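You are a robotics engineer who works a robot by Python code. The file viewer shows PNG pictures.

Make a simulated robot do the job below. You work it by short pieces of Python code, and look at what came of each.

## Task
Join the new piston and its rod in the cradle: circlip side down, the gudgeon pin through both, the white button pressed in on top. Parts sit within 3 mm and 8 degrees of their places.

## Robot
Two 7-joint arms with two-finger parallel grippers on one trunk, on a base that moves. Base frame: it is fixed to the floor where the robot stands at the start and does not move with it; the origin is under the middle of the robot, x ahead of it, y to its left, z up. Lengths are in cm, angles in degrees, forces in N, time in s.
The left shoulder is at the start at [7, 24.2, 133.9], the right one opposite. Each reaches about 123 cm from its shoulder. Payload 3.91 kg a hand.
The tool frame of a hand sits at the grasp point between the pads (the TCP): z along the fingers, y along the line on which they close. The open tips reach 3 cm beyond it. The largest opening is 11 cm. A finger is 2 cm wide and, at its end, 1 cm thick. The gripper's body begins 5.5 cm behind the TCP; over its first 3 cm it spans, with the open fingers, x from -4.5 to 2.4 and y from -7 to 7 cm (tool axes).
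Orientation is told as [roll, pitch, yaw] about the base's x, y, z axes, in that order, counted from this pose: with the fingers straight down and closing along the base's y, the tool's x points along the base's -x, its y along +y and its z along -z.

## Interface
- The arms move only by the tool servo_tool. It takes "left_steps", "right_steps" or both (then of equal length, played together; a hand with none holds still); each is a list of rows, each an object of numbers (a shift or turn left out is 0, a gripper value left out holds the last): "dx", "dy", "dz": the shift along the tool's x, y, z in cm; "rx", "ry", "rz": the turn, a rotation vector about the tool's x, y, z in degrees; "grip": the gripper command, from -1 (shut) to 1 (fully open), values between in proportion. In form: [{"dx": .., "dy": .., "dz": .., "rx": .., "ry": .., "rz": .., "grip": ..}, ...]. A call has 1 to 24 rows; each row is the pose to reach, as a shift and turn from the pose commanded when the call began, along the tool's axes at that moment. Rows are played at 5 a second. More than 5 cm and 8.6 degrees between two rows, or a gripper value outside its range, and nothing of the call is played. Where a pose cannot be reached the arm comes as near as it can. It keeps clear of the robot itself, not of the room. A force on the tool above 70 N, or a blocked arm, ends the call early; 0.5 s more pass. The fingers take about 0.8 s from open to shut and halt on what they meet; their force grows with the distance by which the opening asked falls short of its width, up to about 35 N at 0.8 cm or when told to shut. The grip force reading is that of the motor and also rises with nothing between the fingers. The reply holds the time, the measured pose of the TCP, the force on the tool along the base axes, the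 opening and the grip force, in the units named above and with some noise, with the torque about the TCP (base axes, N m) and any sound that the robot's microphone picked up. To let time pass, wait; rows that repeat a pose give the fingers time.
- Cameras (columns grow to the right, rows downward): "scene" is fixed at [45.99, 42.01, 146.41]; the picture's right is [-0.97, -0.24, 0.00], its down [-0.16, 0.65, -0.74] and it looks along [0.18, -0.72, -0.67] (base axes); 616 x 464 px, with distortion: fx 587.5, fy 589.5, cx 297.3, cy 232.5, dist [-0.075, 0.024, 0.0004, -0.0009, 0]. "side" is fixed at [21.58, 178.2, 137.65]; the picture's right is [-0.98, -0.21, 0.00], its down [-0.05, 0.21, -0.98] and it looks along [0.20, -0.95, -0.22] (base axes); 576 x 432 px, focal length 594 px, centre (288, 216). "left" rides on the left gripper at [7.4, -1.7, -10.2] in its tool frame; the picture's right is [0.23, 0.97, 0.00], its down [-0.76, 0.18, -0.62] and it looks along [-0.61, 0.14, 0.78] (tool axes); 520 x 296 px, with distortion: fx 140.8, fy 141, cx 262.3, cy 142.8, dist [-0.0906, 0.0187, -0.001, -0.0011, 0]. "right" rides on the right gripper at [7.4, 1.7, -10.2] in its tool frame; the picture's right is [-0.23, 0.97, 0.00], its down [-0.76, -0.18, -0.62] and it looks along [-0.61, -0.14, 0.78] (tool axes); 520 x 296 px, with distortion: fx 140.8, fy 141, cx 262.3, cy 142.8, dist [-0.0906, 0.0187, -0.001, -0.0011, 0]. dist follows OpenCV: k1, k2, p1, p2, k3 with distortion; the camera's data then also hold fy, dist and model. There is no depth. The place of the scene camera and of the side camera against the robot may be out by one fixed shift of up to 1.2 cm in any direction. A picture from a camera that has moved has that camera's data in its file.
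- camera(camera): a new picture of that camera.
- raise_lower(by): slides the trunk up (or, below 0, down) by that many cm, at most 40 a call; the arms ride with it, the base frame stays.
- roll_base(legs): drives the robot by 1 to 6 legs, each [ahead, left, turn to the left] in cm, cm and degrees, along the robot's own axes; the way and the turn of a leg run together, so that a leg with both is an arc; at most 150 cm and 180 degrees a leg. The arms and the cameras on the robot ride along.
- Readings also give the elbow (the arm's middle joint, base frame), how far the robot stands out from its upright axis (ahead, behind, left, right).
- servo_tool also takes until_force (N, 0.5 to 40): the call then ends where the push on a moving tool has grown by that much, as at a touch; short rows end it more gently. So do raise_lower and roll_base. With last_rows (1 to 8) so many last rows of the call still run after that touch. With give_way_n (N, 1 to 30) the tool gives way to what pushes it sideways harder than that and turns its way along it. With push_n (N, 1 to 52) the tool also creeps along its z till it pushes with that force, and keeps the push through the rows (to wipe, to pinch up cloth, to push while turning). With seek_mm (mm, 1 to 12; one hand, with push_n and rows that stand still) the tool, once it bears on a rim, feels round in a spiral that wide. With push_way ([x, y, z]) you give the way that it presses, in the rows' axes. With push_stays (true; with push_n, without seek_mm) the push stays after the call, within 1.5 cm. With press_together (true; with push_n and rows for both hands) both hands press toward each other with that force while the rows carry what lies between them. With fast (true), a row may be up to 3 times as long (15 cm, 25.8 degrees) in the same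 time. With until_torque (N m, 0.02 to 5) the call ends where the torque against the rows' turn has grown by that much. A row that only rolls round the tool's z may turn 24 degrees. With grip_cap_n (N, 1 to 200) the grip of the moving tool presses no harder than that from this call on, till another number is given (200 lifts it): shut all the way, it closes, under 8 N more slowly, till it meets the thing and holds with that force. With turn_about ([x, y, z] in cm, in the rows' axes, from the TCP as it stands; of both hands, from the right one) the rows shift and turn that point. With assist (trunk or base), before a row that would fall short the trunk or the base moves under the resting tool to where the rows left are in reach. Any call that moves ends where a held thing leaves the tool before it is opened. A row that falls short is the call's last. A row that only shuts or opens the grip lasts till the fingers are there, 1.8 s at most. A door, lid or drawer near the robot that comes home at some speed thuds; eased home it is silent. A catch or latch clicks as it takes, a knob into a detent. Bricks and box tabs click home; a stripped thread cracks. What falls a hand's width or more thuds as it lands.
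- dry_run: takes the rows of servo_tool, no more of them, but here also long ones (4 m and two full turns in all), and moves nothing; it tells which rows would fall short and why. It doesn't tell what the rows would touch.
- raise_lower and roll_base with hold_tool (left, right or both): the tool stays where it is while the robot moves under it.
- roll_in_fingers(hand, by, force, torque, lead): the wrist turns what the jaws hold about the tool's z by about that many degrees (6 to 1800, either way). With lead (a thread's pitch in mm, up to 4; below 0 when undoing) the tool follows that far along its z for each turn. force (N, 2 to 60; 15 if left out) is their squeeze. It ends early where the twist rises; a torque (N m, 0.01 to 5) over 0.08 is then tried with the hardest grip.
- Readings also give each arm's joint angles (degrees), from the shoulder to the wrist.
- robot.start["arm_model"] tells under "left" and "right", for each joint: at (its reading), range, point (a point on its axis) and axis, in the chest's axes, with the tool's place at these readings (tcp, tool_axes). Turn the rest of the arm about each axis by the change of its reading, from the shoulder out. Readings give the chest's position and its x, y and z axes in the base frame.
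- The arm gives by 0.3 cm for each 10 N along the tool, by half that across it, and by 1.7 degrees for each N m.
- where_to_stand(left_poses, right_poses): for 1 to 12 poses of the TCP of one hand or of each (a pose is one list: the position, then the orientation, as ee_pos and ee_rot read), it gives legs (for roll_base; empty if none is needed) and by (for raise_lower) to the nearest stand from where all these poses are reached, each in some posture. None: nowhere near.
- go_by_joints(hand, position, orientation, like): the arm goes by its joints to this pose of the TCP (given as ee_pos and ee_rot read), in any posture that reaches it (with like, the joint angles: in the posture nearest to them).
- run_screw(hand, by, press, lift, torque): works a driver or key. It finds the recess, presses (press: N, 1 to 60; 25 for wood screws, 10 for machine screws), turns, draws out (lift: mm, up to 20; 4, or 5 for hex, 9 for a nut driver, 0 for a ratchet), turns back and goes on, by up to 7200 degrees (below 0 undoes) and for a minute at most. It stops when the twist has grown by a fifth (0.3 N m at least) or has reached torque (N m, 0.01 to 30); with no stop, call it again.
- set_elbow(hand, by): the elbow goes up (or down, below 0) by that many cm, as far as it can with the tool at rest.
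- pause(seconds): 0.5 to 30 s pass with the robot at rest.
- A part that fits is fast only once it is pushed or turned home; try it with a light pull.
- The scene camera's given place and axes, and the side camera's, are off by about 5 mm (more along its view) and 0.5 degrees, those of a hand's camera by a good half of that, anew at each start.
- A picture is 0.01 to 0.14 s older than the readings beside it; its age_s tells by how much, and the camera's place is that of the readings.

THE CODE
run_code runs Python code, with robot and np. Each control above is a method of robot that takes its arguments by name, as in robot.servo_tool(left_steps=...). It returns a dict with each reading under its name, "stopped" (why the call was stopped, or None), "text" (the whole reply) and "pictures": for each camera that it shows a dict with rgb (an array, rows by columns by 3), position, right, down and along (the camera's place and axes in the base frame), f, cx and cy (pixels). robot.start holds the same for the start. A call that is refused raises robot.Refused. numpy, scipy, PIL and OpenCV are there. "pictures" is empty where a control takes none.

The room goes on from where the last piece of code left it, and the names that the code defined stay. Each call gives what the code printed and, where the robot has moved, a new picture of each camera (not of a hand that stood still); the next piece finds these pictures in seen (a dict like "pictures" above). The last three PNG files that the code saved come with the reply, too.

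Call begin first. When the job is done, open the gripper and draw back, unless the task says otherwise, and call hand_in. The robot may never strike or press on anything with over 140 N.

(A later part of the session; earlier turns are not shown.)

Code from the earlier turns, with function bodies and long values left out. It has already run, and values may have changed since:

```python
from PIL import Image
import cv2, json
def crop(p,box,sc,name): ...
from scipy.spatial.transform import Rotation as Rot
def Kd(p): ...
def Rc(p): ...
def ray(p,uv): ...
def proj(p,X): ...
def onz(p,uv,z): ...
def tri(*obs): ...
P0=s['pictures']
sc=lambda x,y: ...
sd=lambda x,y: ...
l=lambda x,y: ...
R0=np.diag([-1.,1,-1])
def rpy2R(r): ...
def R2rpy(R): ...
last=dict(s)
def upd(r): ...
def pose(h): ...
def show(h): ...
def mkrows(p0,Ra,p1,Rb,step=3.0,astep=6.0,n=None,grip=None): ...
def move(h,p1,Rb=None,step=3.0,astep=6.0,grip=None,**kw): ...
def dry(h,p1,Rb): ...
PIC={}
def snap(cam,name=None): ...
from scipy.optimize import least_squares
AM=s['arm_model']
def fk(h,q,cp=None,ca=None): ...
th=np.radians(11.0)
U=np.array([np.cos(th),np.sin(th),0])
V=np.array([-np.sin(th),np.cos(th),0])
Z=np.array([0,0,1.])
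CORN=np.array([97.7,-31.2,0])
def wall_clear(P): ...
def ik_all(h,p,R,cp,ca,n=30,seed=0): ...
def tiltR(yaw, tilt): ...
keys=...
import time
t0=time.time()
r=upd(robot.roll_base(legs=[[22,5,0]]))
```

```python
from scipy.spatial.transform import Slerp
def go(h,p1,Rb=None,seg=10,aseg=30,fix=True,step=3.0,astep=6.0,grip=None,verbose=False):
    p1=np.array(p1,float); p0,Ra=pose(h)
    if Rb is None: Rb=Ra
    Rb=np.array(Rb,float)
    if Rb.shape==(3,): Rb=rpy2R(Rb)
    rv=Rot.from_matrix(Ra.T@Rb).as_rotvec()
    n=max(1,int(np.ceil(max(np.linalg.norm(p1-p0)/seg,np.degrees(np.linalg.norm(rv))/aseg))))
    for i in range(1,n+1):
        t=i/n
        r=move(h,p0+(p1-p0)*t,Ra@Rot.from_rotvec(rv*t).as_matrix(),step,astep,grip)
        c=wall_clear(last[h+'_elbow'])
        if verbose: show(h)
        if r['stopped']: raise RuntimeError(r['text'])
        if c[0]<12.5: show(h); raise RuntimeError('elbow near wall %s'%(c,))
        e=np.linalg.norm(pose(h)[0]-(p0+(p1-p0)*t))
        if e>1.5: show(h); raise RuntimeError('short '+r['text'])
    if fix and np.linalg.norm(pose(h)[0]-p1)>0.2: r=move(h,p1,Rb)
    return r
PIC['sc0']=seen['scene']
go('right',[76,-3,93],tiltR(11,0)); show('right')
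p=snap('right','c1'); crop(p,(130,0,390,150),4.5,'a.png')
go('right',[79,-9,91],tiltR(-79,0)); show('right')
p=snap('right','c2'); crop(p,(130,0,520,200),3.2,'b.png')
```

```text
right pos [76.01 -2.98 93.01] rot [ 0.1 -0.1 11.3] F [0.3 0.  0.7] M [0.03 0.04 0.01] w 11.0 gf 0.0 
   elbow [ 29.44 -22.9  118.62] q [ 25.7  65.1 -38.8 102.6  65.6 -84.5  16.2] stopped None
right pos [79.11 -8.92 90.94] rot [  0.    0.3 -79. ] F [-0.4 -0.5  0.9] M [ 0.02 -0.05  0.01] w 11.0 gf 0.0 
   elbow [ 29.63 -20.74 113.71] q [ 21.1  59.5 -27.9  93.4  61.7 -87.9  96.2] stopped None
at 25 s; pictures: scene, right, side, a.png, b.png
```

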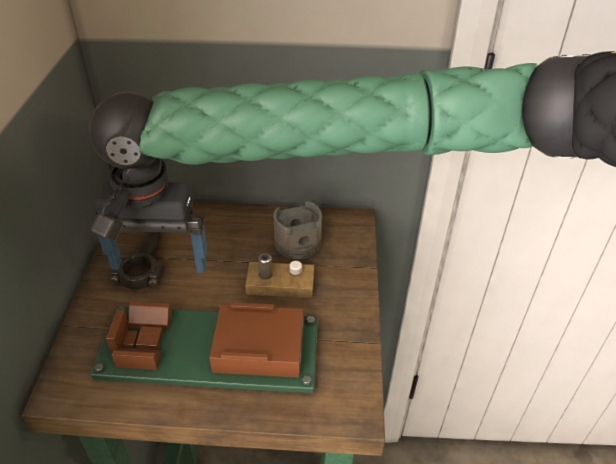

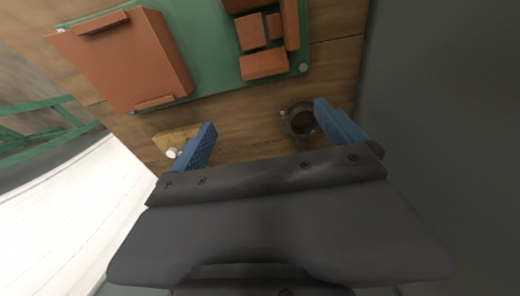

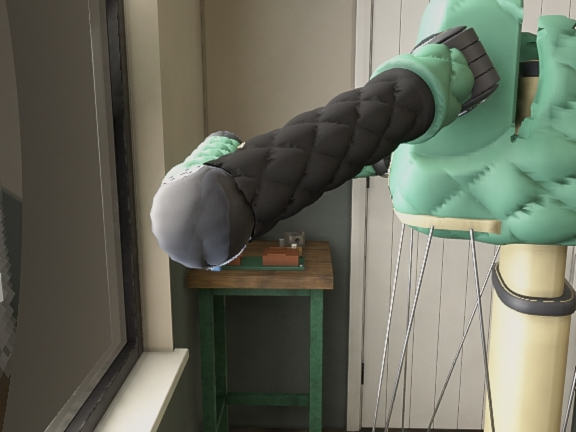

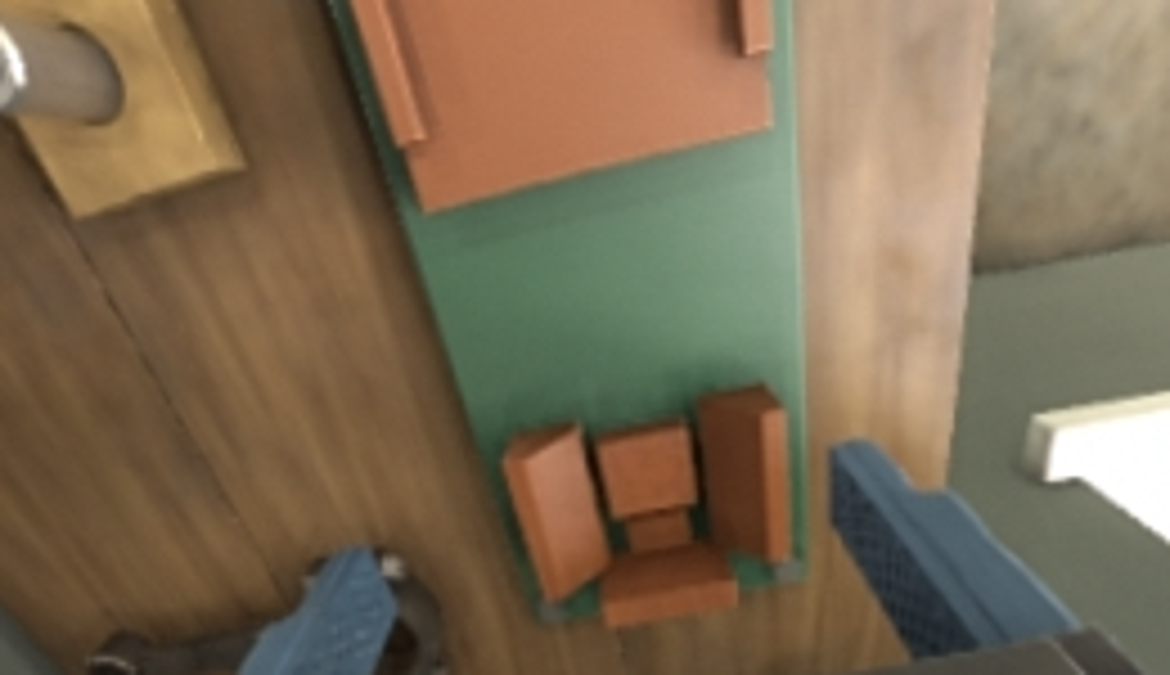

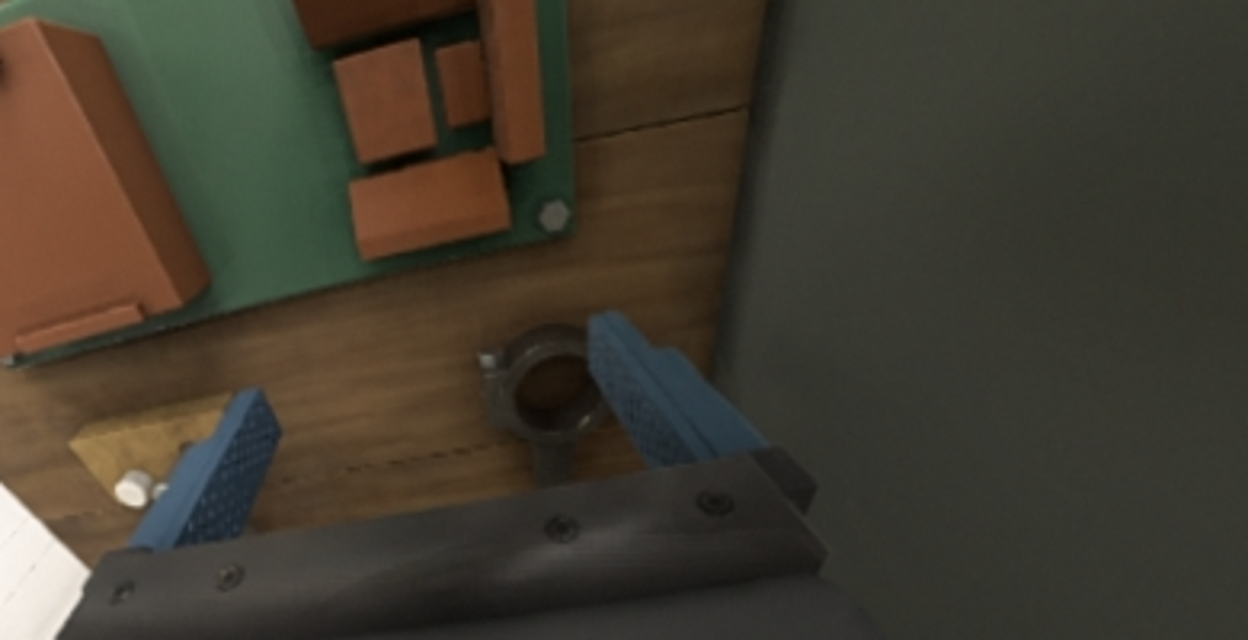

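```python
go('right',[76,-1,90],tiltR(-79,0)); show('right')
p=snap('right','c3'); crop(p,(100,0,400,170),4,'a.png')
go('right',[64,-12,92],tiltR(-60,0)); 
p=snap('right','c4')
go('right',[61.5,-22,91.5],tiltR(-56,10)); show('right')
p=snap('right','p1'); crop(p,(150,0,370,160),5,'b.png')
```

```text
right pos [75.89 -1.05 89.91] rot [ -0.1   0.4 -79.1] F [ 0.4  0.1 -0.6] M [0.   0.03 0.01] w 11.0 gf 0.2 
   elbow [ 28.85 -19.9  112.04] q [ 18.3  57.9 -28.9 101.7  58.9 -89.1 104.5] stopped None
right pos [ 61.46 -22.06  91.44] rot [ -0.1  -9.9 -56.2] F [ 0.   0.5 -0.2] M [-0.03  0.05 -0.01] w 11.0 gf 0.1 
   elbow [ 19.61 -28.81 140.22] q [ -8.7  92.9 -27.6 106.7  69.  -52.4  82.9] stopped None
at 31 s; pictures: scene, right, side, a.png, b.png
```

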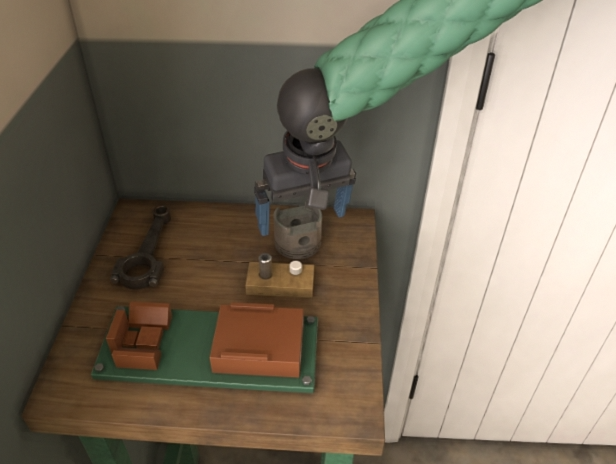

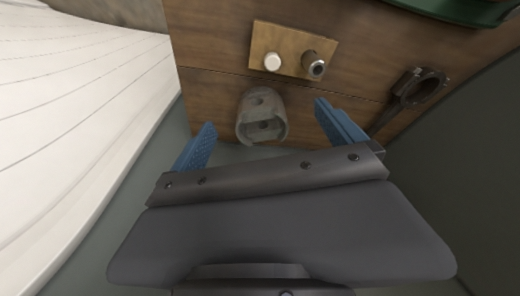

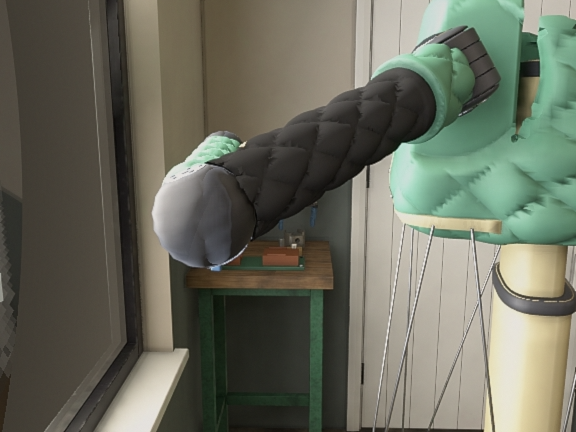

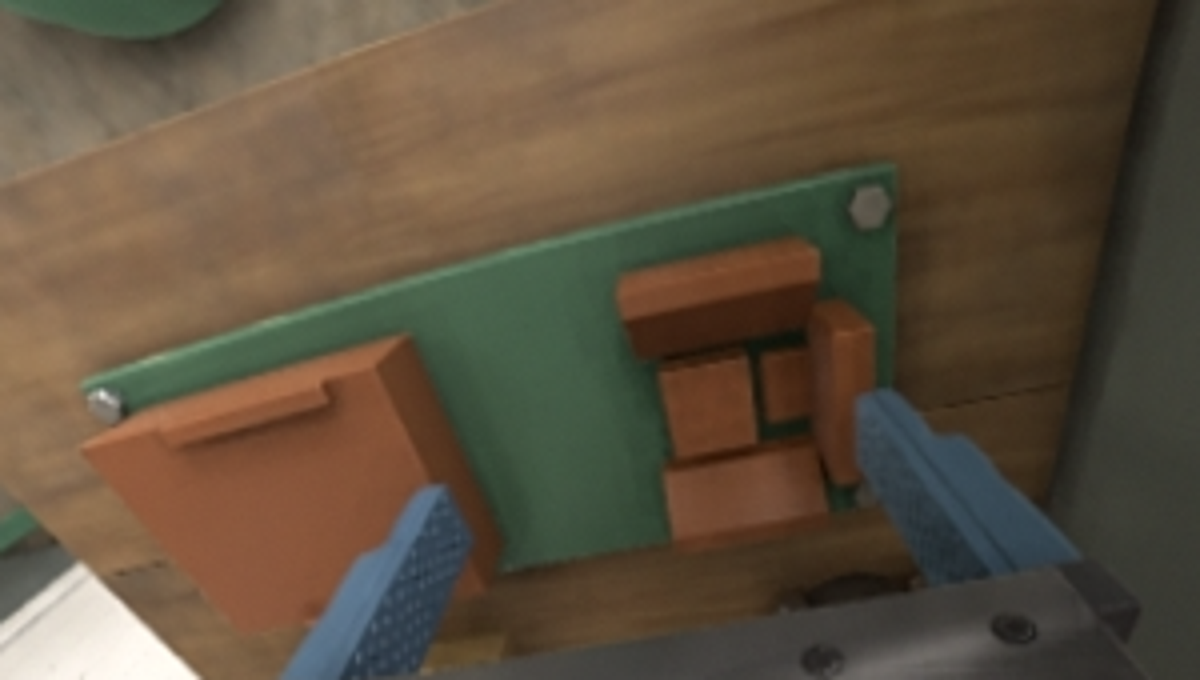

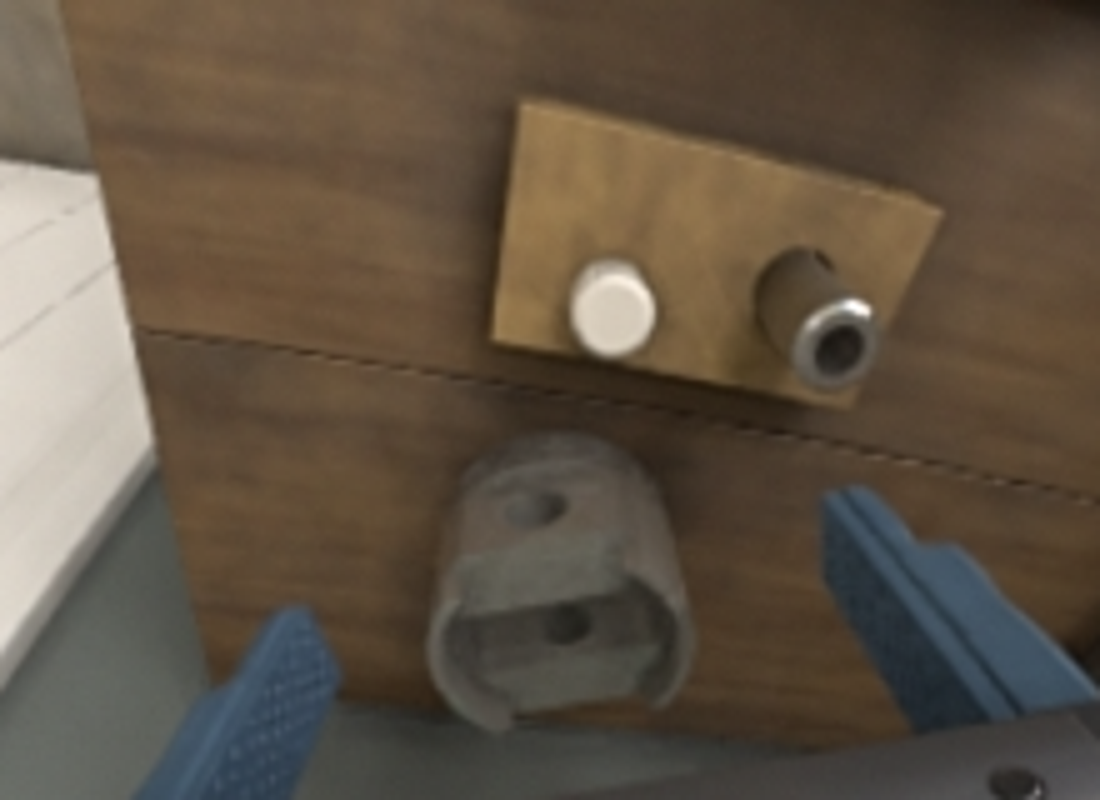

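```python
go('right',[62.5,-27,90.5],tiltR(-62,30)); show('right')
p=snap('right','p2'); crop(p,(170,0,370,150),6,'a.png')
go('right',[65,-28,90.5],tiltR(-10,0)); show('right')
p=snap('right','p3'); crop(p,(170,0,430,150),4.8,'b.png')
PIC['sc1']=snap('scene')
```

```text
right pos [ 62.43 -27.07  90.42] rot [  0.2 -30.2 -61.6] F [ 0.1  0.6 -0.1] M [-0.01  0.    0.02] w 11.0 gf 0.1 
   elbow [ 19.32 -28.83 138.5 ] q [ -9.8  91.4 -29.3 106.7  40.4 -54.2 105.7] stopped None
right pos [ 64.86 -28.12  90.46] rot [  0.1  -0.1 -10. ] F [ 0.7 -0.9  0.5] M [-0.03 -0.01 -0.03] w 11.0 gf 0.2 
   elbow [ 19.34 -28.58 132.54] q [ -2.   84.1 -24.4  92.2  82.2 -63.6  15.6] stopped None
at 37 s; pictures: scene, right, side, a.png, b.png
```

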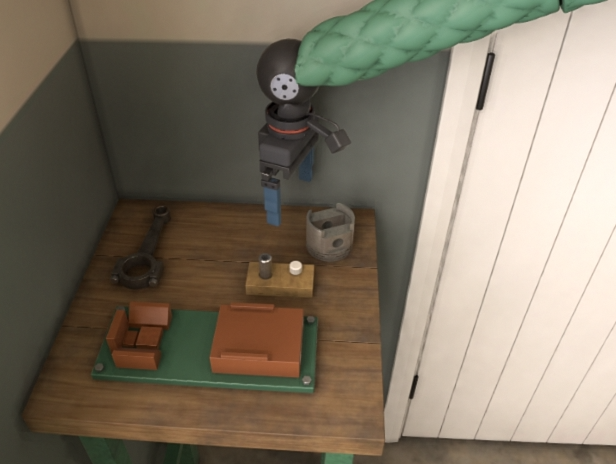

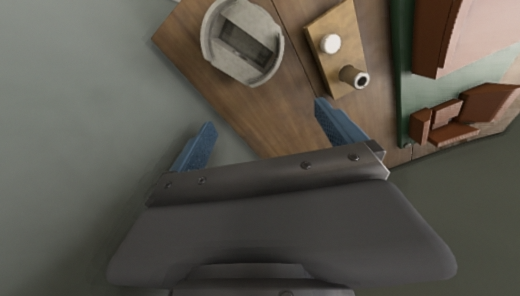

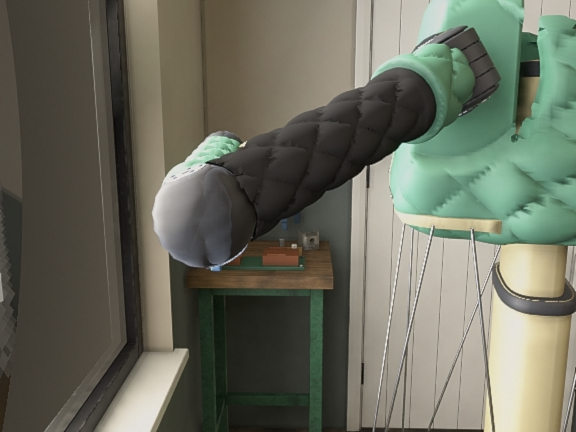

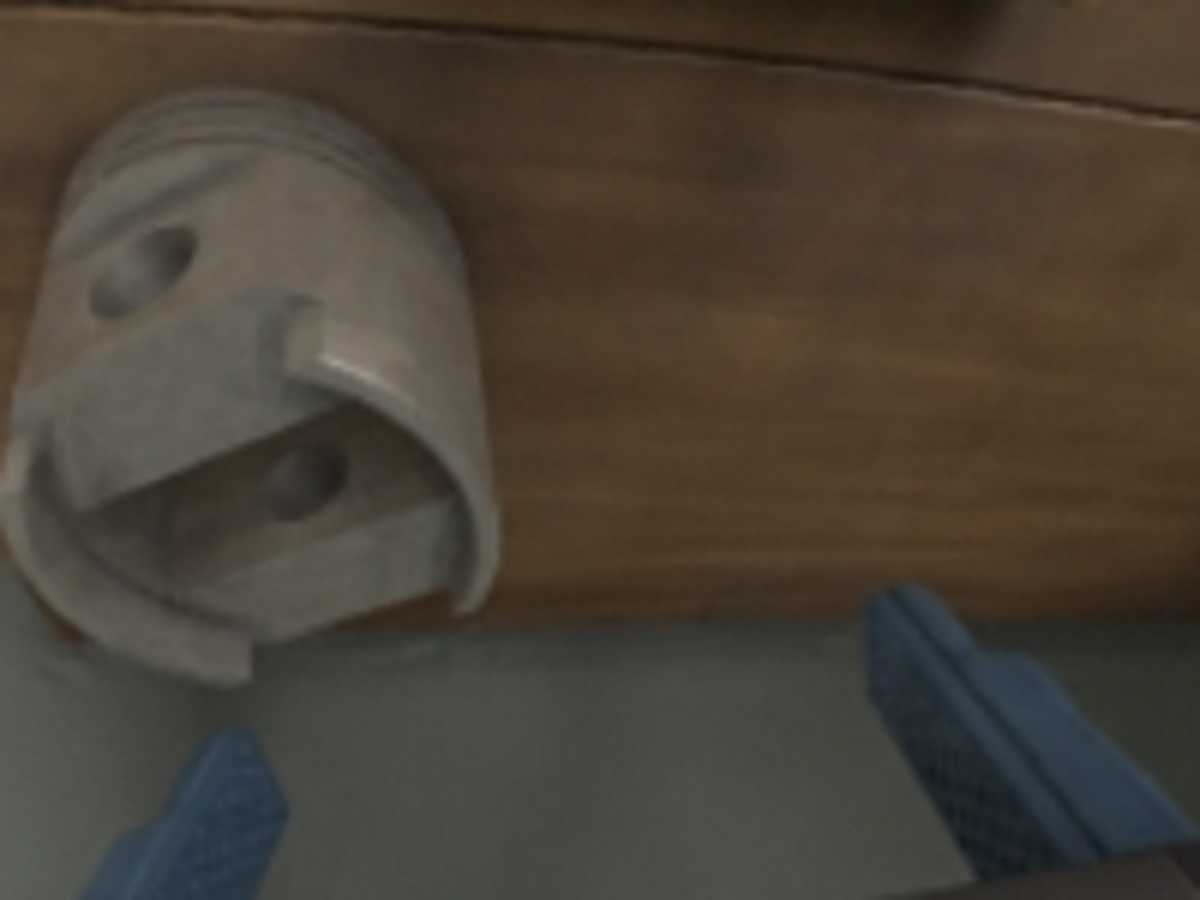

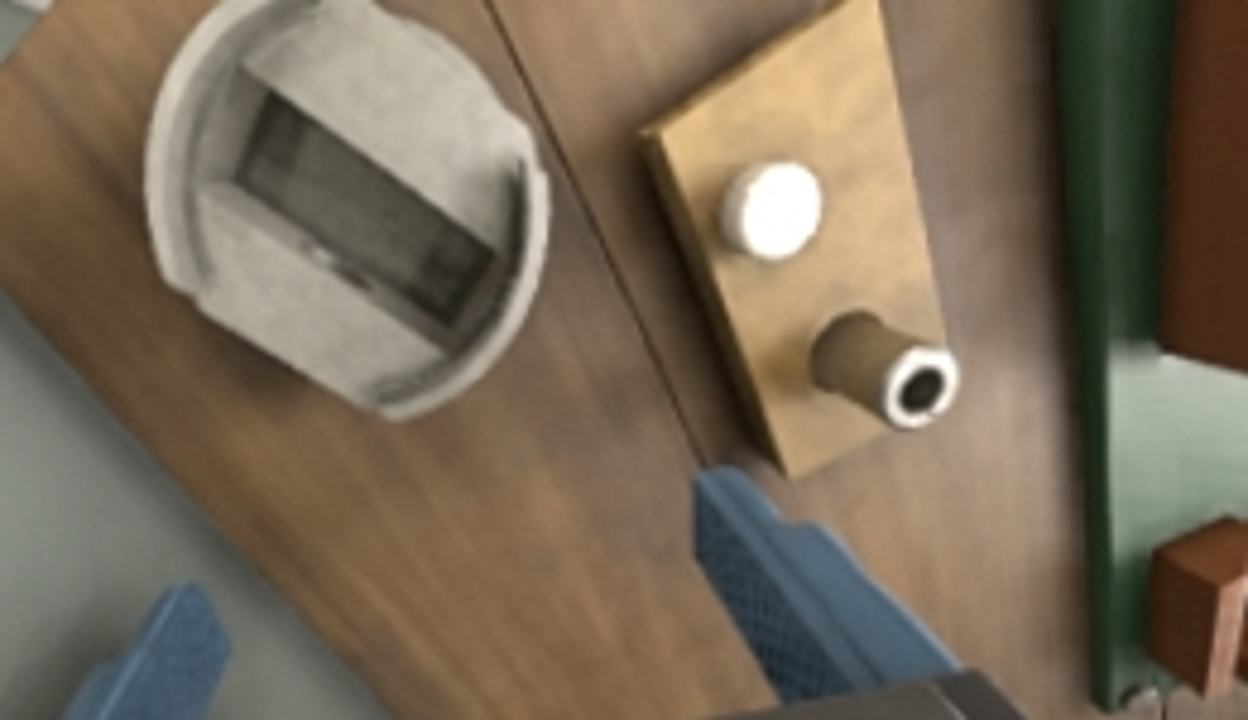

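```python
print(last['text'])
a=Image.fromarray(PIC['sc0']['rgb']).crop((230,180,390,310)).resize((640,520),Image.BICUBIC)
b=Image.fromarray(PIC['sc1']['rgb']).crop((230,180,390,310)).resize((640,520),Image.BICUBIC)
im=Image.new('RGB',(1280,520)); im.paste(a,(0,0)); im.paste(b,(640,0)); im.save('a.png')
def cv(o,scale): return lambda x,y:(o[0]+(x+.5)/scale-.5,o[1]+(y+.5)/scale-.5)
PIC['s0']=P0['scene']
OBS=[]
def add(name,o,scale,d):
    f=cv(o,scale)
    for k,xy in d.items(): OBS.append((name,k,f(*xy)))
add('c1',(130,0),4.5,dict(bf_m=(425,212),bf_p=(770,127),pad_fm=(596,437),pad_fp=(682,421),pad_bm=(615,516),pad_bp=(697,503),bolt_fm=(552,610),bolt_fp=(790,570),w_fm=(78,219),w_fp=(245,168),st_fm=(603,598),st_fp=(735,580),st_bp=(737,606),st_bm=(607,626)))
add('c2',(130,0),3.2,dict(bf_p=(42,19),bf_m=(184,304),pad_fp=(334,63),pad_bp=(418,38),pad_bm=(436,146),pad_fm=(361,163),st_fm=(510,163),st_bm=(544,154),bolt_fm=(554,214),w_np=(70,441),button=(133,490)))
add('c3',(100,0),4,dict(bf_p=(376,369),bb_p=(82,447),pad_fp=(660,371),pad_bp=(745,352),pad_bm=(757,445),pad_fm=(676,461),bolt_fp=(869,206),bolt_np=(104,402),g_fp=(894,165),g_np=(80,383),st_fp=(831,335),st_bp=(874,329)))
add('s0',(80,180),4,dict(bf_p=(521,708),bf_m=(562,502),bb_p=(879,729),bolt_np=(908,798),bolt_fp=(76,747),bolt_fm=(160,512),pad_fp=(312,663),pad_bp=(222,659),pad_bm=(245,587),pad_fm=(330,590),w_fp=(664,421),w_np=(933,428),w_nm=(937,340),w_fm=(678,327),pin=(741,312),button=(863,342),g_np=(935,829),st_bp=(108,632),st_fp=(137,634)))
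add('p1',(150,0),5,dict(w_np=(520,103),w_fp=(944,210),w_fm=(853,407),w_nm=(492,343),button=(612,314),pin=(838,345)))
add('p3',(170,0),4.8,dict(button=(778,210),pin=(921,387),w_nm=(659,131),w_fm=(791,477)))
CAL={'right':np.zeros(6),'scene':np.zeros(6),'left':np.zeros(6)}
def kind(p):
    if p['f']>400: return 'scene'
    return p.get('cam','right')
def corr(p,c=None):
    if c is None: c=CAL[kind(p)]
    q=dict(p); R=Rc(p); R=Rot.from_matrix(R).as_matrix()
    q['position']=np.array(p['position'])+R.T@c[:3]
    R2=Rot.from_rotvec(c[3:],degrees=True).as_matrix().T@R
    q['right'],q['down'],q['along']=R2
    return q
def bundle(verbose=True):
    names=sorted({k for _,k,_ in OBS if sum(o[1]==k for o in OBS)>1}); views=sorted({o[0] for o in OBS if kind(PIC[o[0]])!='scene'})
    X0=[tri(*[(corr(PIC[v]),uv) for v,kk,uv in OBS if kk==k])[0] for k in names]
    def f(x):
        c={'right':x[:6],'scene':x[6:12]}; dv=x[12:12+6*len(views)].reshape(-1,6); X=x[12+6*len(views):].reshape(-1,3); res=[]
        for v in sorted({o[0] for o in OBS}):
            q=corr(PIC[v],c[kind(PIC[v])]+(dv[views.index(v)] if v in views else 0))
            ob=[(names.index(k),uv) for vv,k,uv in OBS if vv==v and k in names]
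            res.append(((proj(q,X[[i for i,_ in ob]])-np.array([u for _,u in ob]))/0.5).ravel())
        res+= [x[:3]/.25,x[3:6]/.3,x[6:9]/1.0,x[9:12]/.5,(dv[:,:3]/.05).ravel(),(dv[:,3:]/.12).ravel()]
        return np.concatenate(res)
    r=least_squares(f,np.r_[CAL['right'],CAL['scene'],np.zeros(6*len(views)),np.ravel(X0)],loss='soft_l1',f_scale=2)
    CAL['right']=r.x[:6];CAL['scene']=r.x[6:12]
    L=dict(zip(names,r.x[12+6*len(views):].reshape(-1,3)))
    print(CAL,'rms',np.sqrt(np.mean(r.fun**2)))
    if verbose:
        for k in names: print(k,L[k],'uv',np.array([L[k]@U,L[k]@V]),[round(float(np.linalg.norm(proj(corr(PIC[v]),L[k])[0]-uv)),1) for v,kk,uv in OBS if kk==k])
    return L
L=bundle()
```

```text
taken
{'right': array([ 0.05,  0.16, -0.07, -0.15, -0.12, -0.42]), 'scene': array([-0.45,  0.86,  0.18,  0.01, -0.11, -0.24]), 'left': array([0., 0., 0., 0., 0., 0.])} rms 0.9229373967604791
bb_p [56.59 -0.48 84.  ] uv [ 55.46 -11.27] [0.4, 0.1]
bf_m [69.47 -7.23 83.93] uv [ 66.82 -20.35] [0.9, 0.4, 1.3]
bf_p [67.89  1.52 83.93] uv [ 66.94 -11.46] [0.5, 2.0, 1.0, 0.2]
bolt_fm [84.36 -5.03 81.35] uv [ 81.85 -21.03] [0.8, 1.1, 0.3]
bolt_fp [82.53  4.89 81.27] uv [ 81.94 -10.95] [0.5, 0.6, 0.1]
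bolt_np [55.5   0.07 81.33] uv [ 54.49 -10.52] [0.3, 0.1]
button [ 61.55 -18.32  82.71] uv [ 56.93 -29.73] [0.8, 0.3, 1.0, 0.8]
g_np [54.46  0.69 80.85] uv [53.59 -9.72] [0.3, 0.1]
pad_bm [79.66 -2.44 81.79] uv [ 77.73 -17.6 ] [0.2, 0.5, 0.5, 0.7]
pad_bp [79.1   0.72 81.79] uv [ 77.78 -14.39] [0.7, 0.9, 1.3, 0.3]
pad_fm [76.75 -2.99 81.75] uv [ 74.77 -17.58] [1.0, 1.5, 0.6, 0.3]
pad_fp [76.18  0.12 81.65] uv [ 74.8  -14.42] [1.0, 1.3, 0.8, 0.8]
pin [ 65.79 -16.47  85.07] uv [ 61.44 -28.72] [0.4, 0.9, 0.8]
st_bm [83.14 -2.7  84.06] uv [ 81.1  -18.51] [0.7, 1.1]
st_bp [82.22  2.12 84.09] uv [ 81.11 -13.61] [0.6, 0.1, 0.8]
st_fm [82.08 -2.94 83.75] uv [ 80.01 -18.54] [0.0, 0.9]
st_fp [81.1   1.96 84.09] uv [ 79.98 -13.55] [0.5, 0.8, 0.2]
w_fm [ 68.99 -18.42  81.63] uv [ 64.2  -31.24] [1.3, 0.2, 0.2, 0.8]
w_fp [ 68.14 -13.51  81.44] uv [ 64.31 -26.26] [3.6, 1.2, 1.0]
w_nm [ 59.17 -20.29  81.57] uv [ 54.21 -31.21] [0.6, 1.3, 1.0]
w_np [ 58.24 -15.42  81.7 ] uv [ 54.22 -26.25] [1.5, 0.6, 0.5]
at 37 s; pictures: a.png
```

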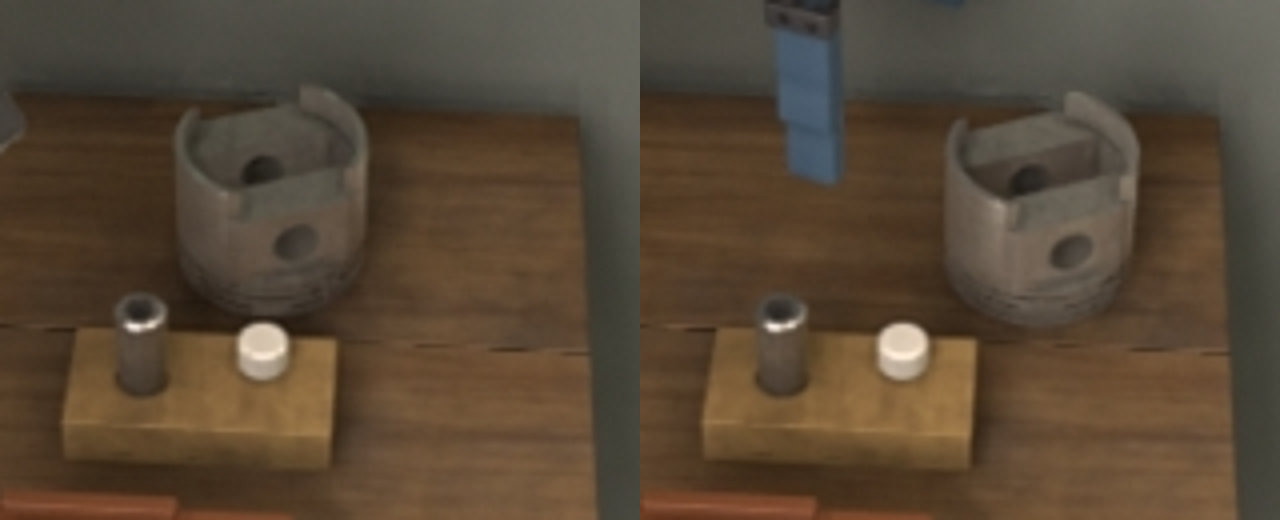

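```python
f2=cv((170,0),6); f3=cv((170,0),4.8); fs=cv((230,180),4)
C=lambda n:corr(PIC[n])
print('near bore',tri((C('p2'),f2(143,272)),(C('sc1'),fs(431,251))))
print('far bore inner',tri((C('p2'),f2(304,482)),(C('sc1'),fs(388,182)),(C('p3'),f3(338,268))))
print('near +l tip',tri((C('p2'),f2(320,356)),(C('sc1'),fs(363,197)),(C('p3'),f3(545,172))))
print('far +l tip',tri((C('p2'),f2(478,607)),(C('sc1'),fs(322,119)),(C('p3'),f3(388,420))))
print('far -l tip',tri((C('p2'),f2(248,680)),(C('sc1'),fs(428,94)),(C('p3'),f3(168,285))))
crop(PIC['p3'],(180,0,310,100),9,'a.png')
crop(PIC['sc1'],(295,195,365,270),12,'b.png')
```

```text
near bore (array([ 56.26, -24.77,  82.88]), [0.17, 0.17])
far bore inner (array([ 58.76, -28.05,  83.22]), [0.23, 0.17, 0.11])
near +l tip (array([ 58.79, -23.38,  86.21]), [0.13, 0.14, 0.02])
far +l tip (array([ 61.67, -27.94,  85.96]), [0.08, 0.14, 0.12])
far -l tip (array([ 57.7 , -30.77,  85.87]), [0.14, 0.21, 0.09])
at 37 s; pictures: a.png, b.png
```

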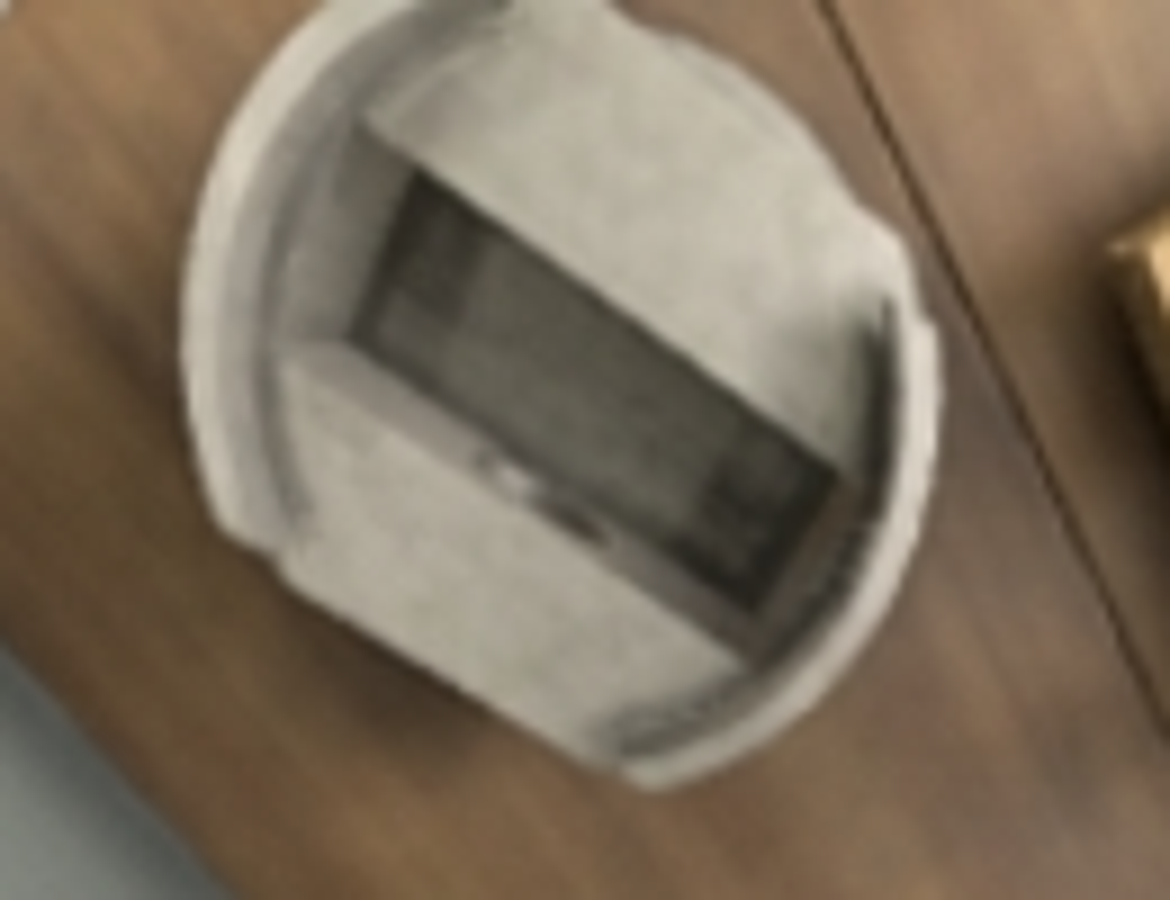

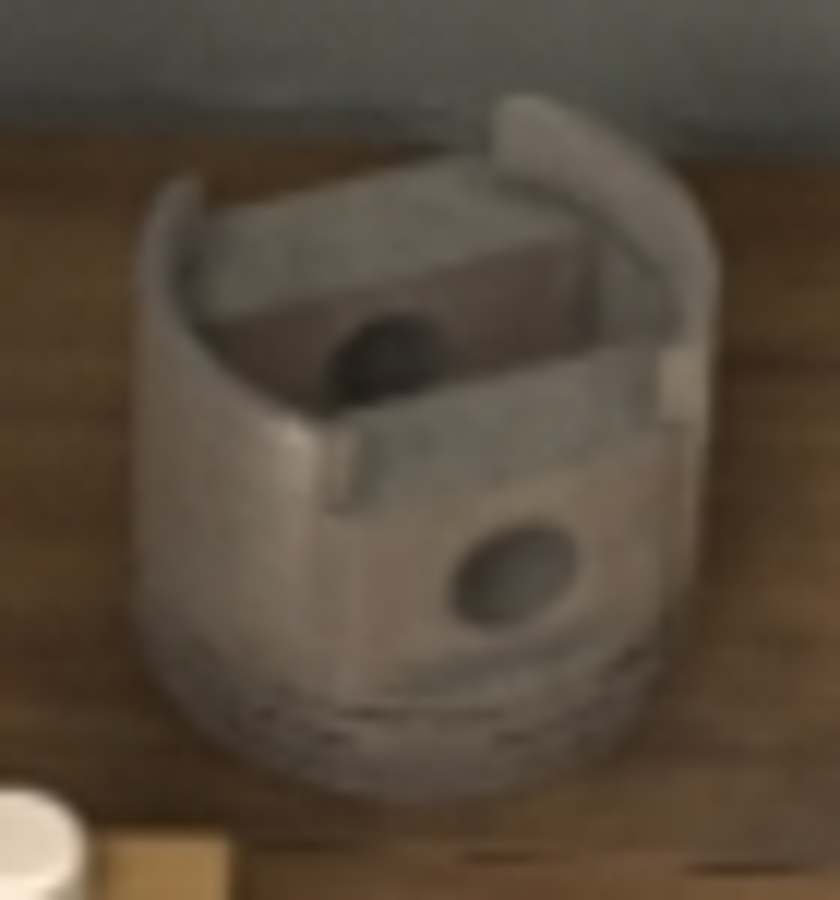

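```python
g=cv((180,0),9)
def fitcirc(P):
    r=least_squares(lambda x:np.linalg.norm(P[:,:2]-x[:2],axis=1)-x[2],[*P[:,:2].mean(0),3]); return r.x,r.fun
rim=np.array([onz(C('p3'),g(*a),86.0) for a in [(183,330),(195,220),(235,120),(300,20),(205,500),(940,380),(925,510),(885,610),(800,715),(720,770),(655,790)]])
print(fitcirc(rim))
for a,b in [((368,125),(845,468)),((280,362),(745,668)),((290,580),(600,765))]:
    A=onz(C('p3'),g(*a),84.8);B=onz(C('p3'),g(*b),84.8);d=B-A;print(A,B,np.degrees(np.arctan2(d[1],d[0])))
def circ(c,ax,r,n=60,a0=0,a1=360):
    ax=np.array(ax,float);ax/=np.linalg.norm(ax);e1=np.cross(ax,[0,0,1.]) if abs(ax[2])<.9 else np.array([1.,0,0]);e1-=ax*(e1@ax);e1/=np.linalg.norm(e1);e2=np.cross(ax,e1)
    t=np.radians(np.linspace(a0,a1,n));return np.array(c)+r*(np.outer(np.cos(t),e1)+np.outer(np.sin(t),e2))
def overlay(p,curves,box,scale,name=None,gain=1.0):
    im=Image.fromarray(np.clip(p['rgb']*gain,0,255).astype(np.uint8)).crop(box);im=np.array(im.resize((int(im.width*scale),int(im.height*scale)),Image.BICUBIC))
    cols=[(255,0,0),(0,255,0),(0,200,255),(255,255,0),(255,0,255)]
    for i,c in enumerate(curves):
        uv=(proj(corr(p),c)-box[:2]+.5)*scale-.5
        cv2.polylines(im,[np.round(uv*16).astype(np.int32)],False,cols[i%5],1,cv2.LINE_AA,4)
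    if name: Image.fromarray(im).save(name)
    return im
x,_=fitcirc(rim); pc=np.array([x[0],x[1],79.55]); pa=np.radians(-53.5); A_=np.array([np.cos(pa),np.sin(pa),0])
def pist(pc,ax,A_,R=3.65):
    return [circ(pc,ax,R),circ(pc+ax*6.45,ax,R),circ(pc+ax*3.45-A_*2.85,A_,.9),circ(pc+ax*3.45+A_*1.1,A_,.9)]
cur=pist(pc,Z,A_,x[2])
overlay(PIC['sc1'],cur,(295,195,365,270),10,'a.png',1.4);overlay(PIC['p2'],cur,(165,5,265,125),7,'b.png',1.6);overlay(PIC['p3'],cur,(180,0,310,100),7,'c.png')
```

```text
(array([ 58.18, -27.08,   3.77]), array([-0.02, -0.  , -0.03,  0.01,  0.04,  0.01,  0.01, -0.  , -0.02,  0.01, -0.01]))
[ 55.11 -27.79  84.8 ] [ 59.78 -24.56  84.8 ] 34.660235498308886
[ 56.44 -29.71  84.8 ] [ 61.29 -26.39  84.8 ] 34.40508592823401
[ 58.3  -30.83  84.8 ] [ 61.64 -28.49  84.8 ] 35.086999393406174
at 37 s; pictures: a.png, b.png, c.png
```

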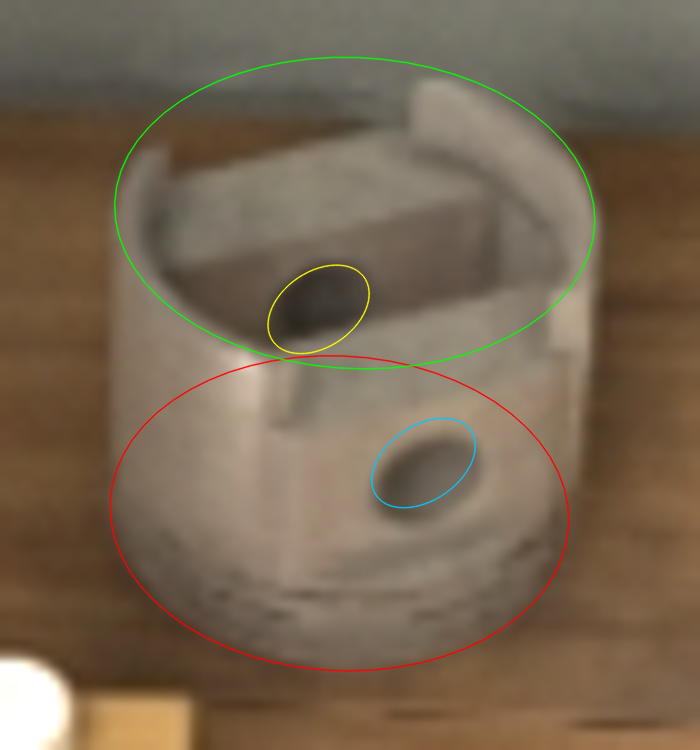

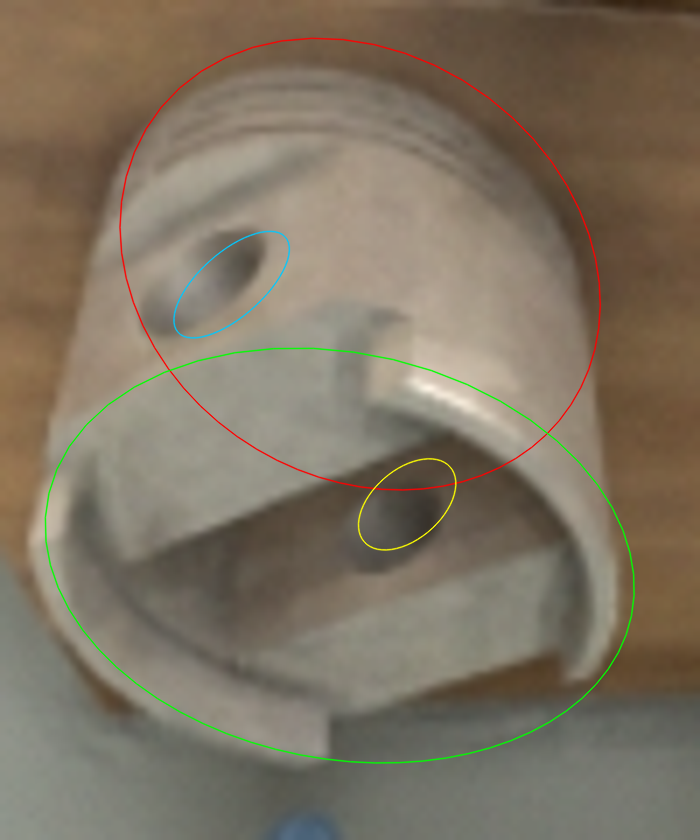

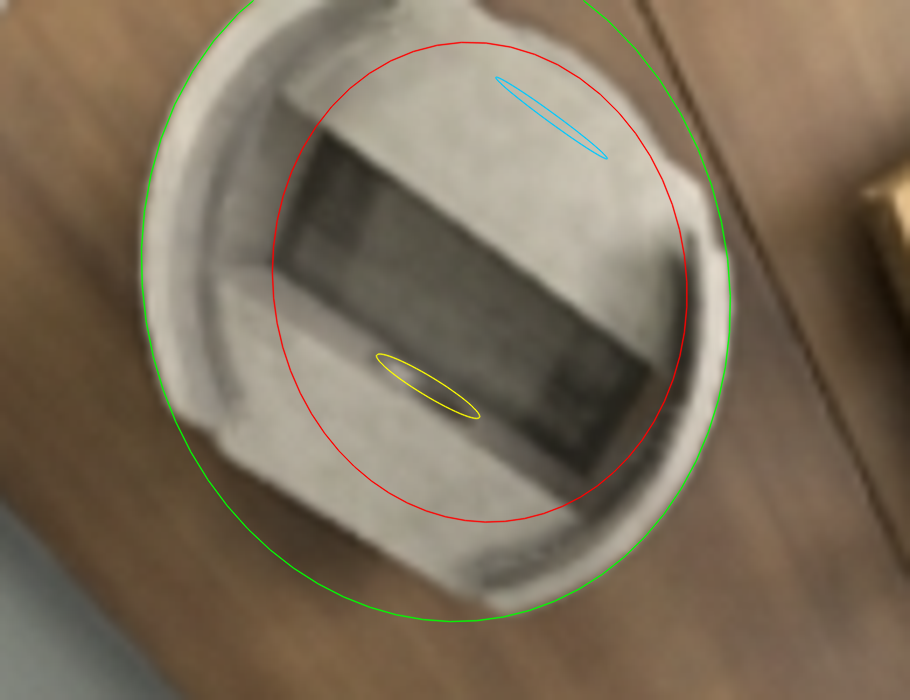

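```python
def W(u,v,z): return U*u+V*v+Z*z
def uvz(P): P=np.array(P); return np.array([P@U,P@V,P[2]])
def still(cam,name=None,t=0.6):
    upd(robot.pause(seconds=t)); p=snap(cam,name); p['cam']=cam; return p
go('right',[65,-24,94],tiltR(0,0))
go('right',W(73,-16,94),tiltR(11,20))
go('right',W(75,-16,89),tiltR(11,30)); show('right')
p=still('right','c5'); crop(p,(170,20,370,160),6,'a.png')
PIC['sc2']=snap('scene'); crop(PIC['sc2'],(85,260,205,390),8,'b.png')
```

```text
right pos [76.78 -1.49 89.02] rot [ -0.3 -30.1  11.3] F [-1.1  0.2 -0.7] M [ 0.02 -0.02 -0.02] w 11.0 gf 0.0 
   elbow [ 21.81 -22.76 115.41] q [  5.3  64.8 -25.1 108.   49.  -52.4  20.9] stopped None
at 44 s; pictures: scene, right, side, a.png, b.png
```

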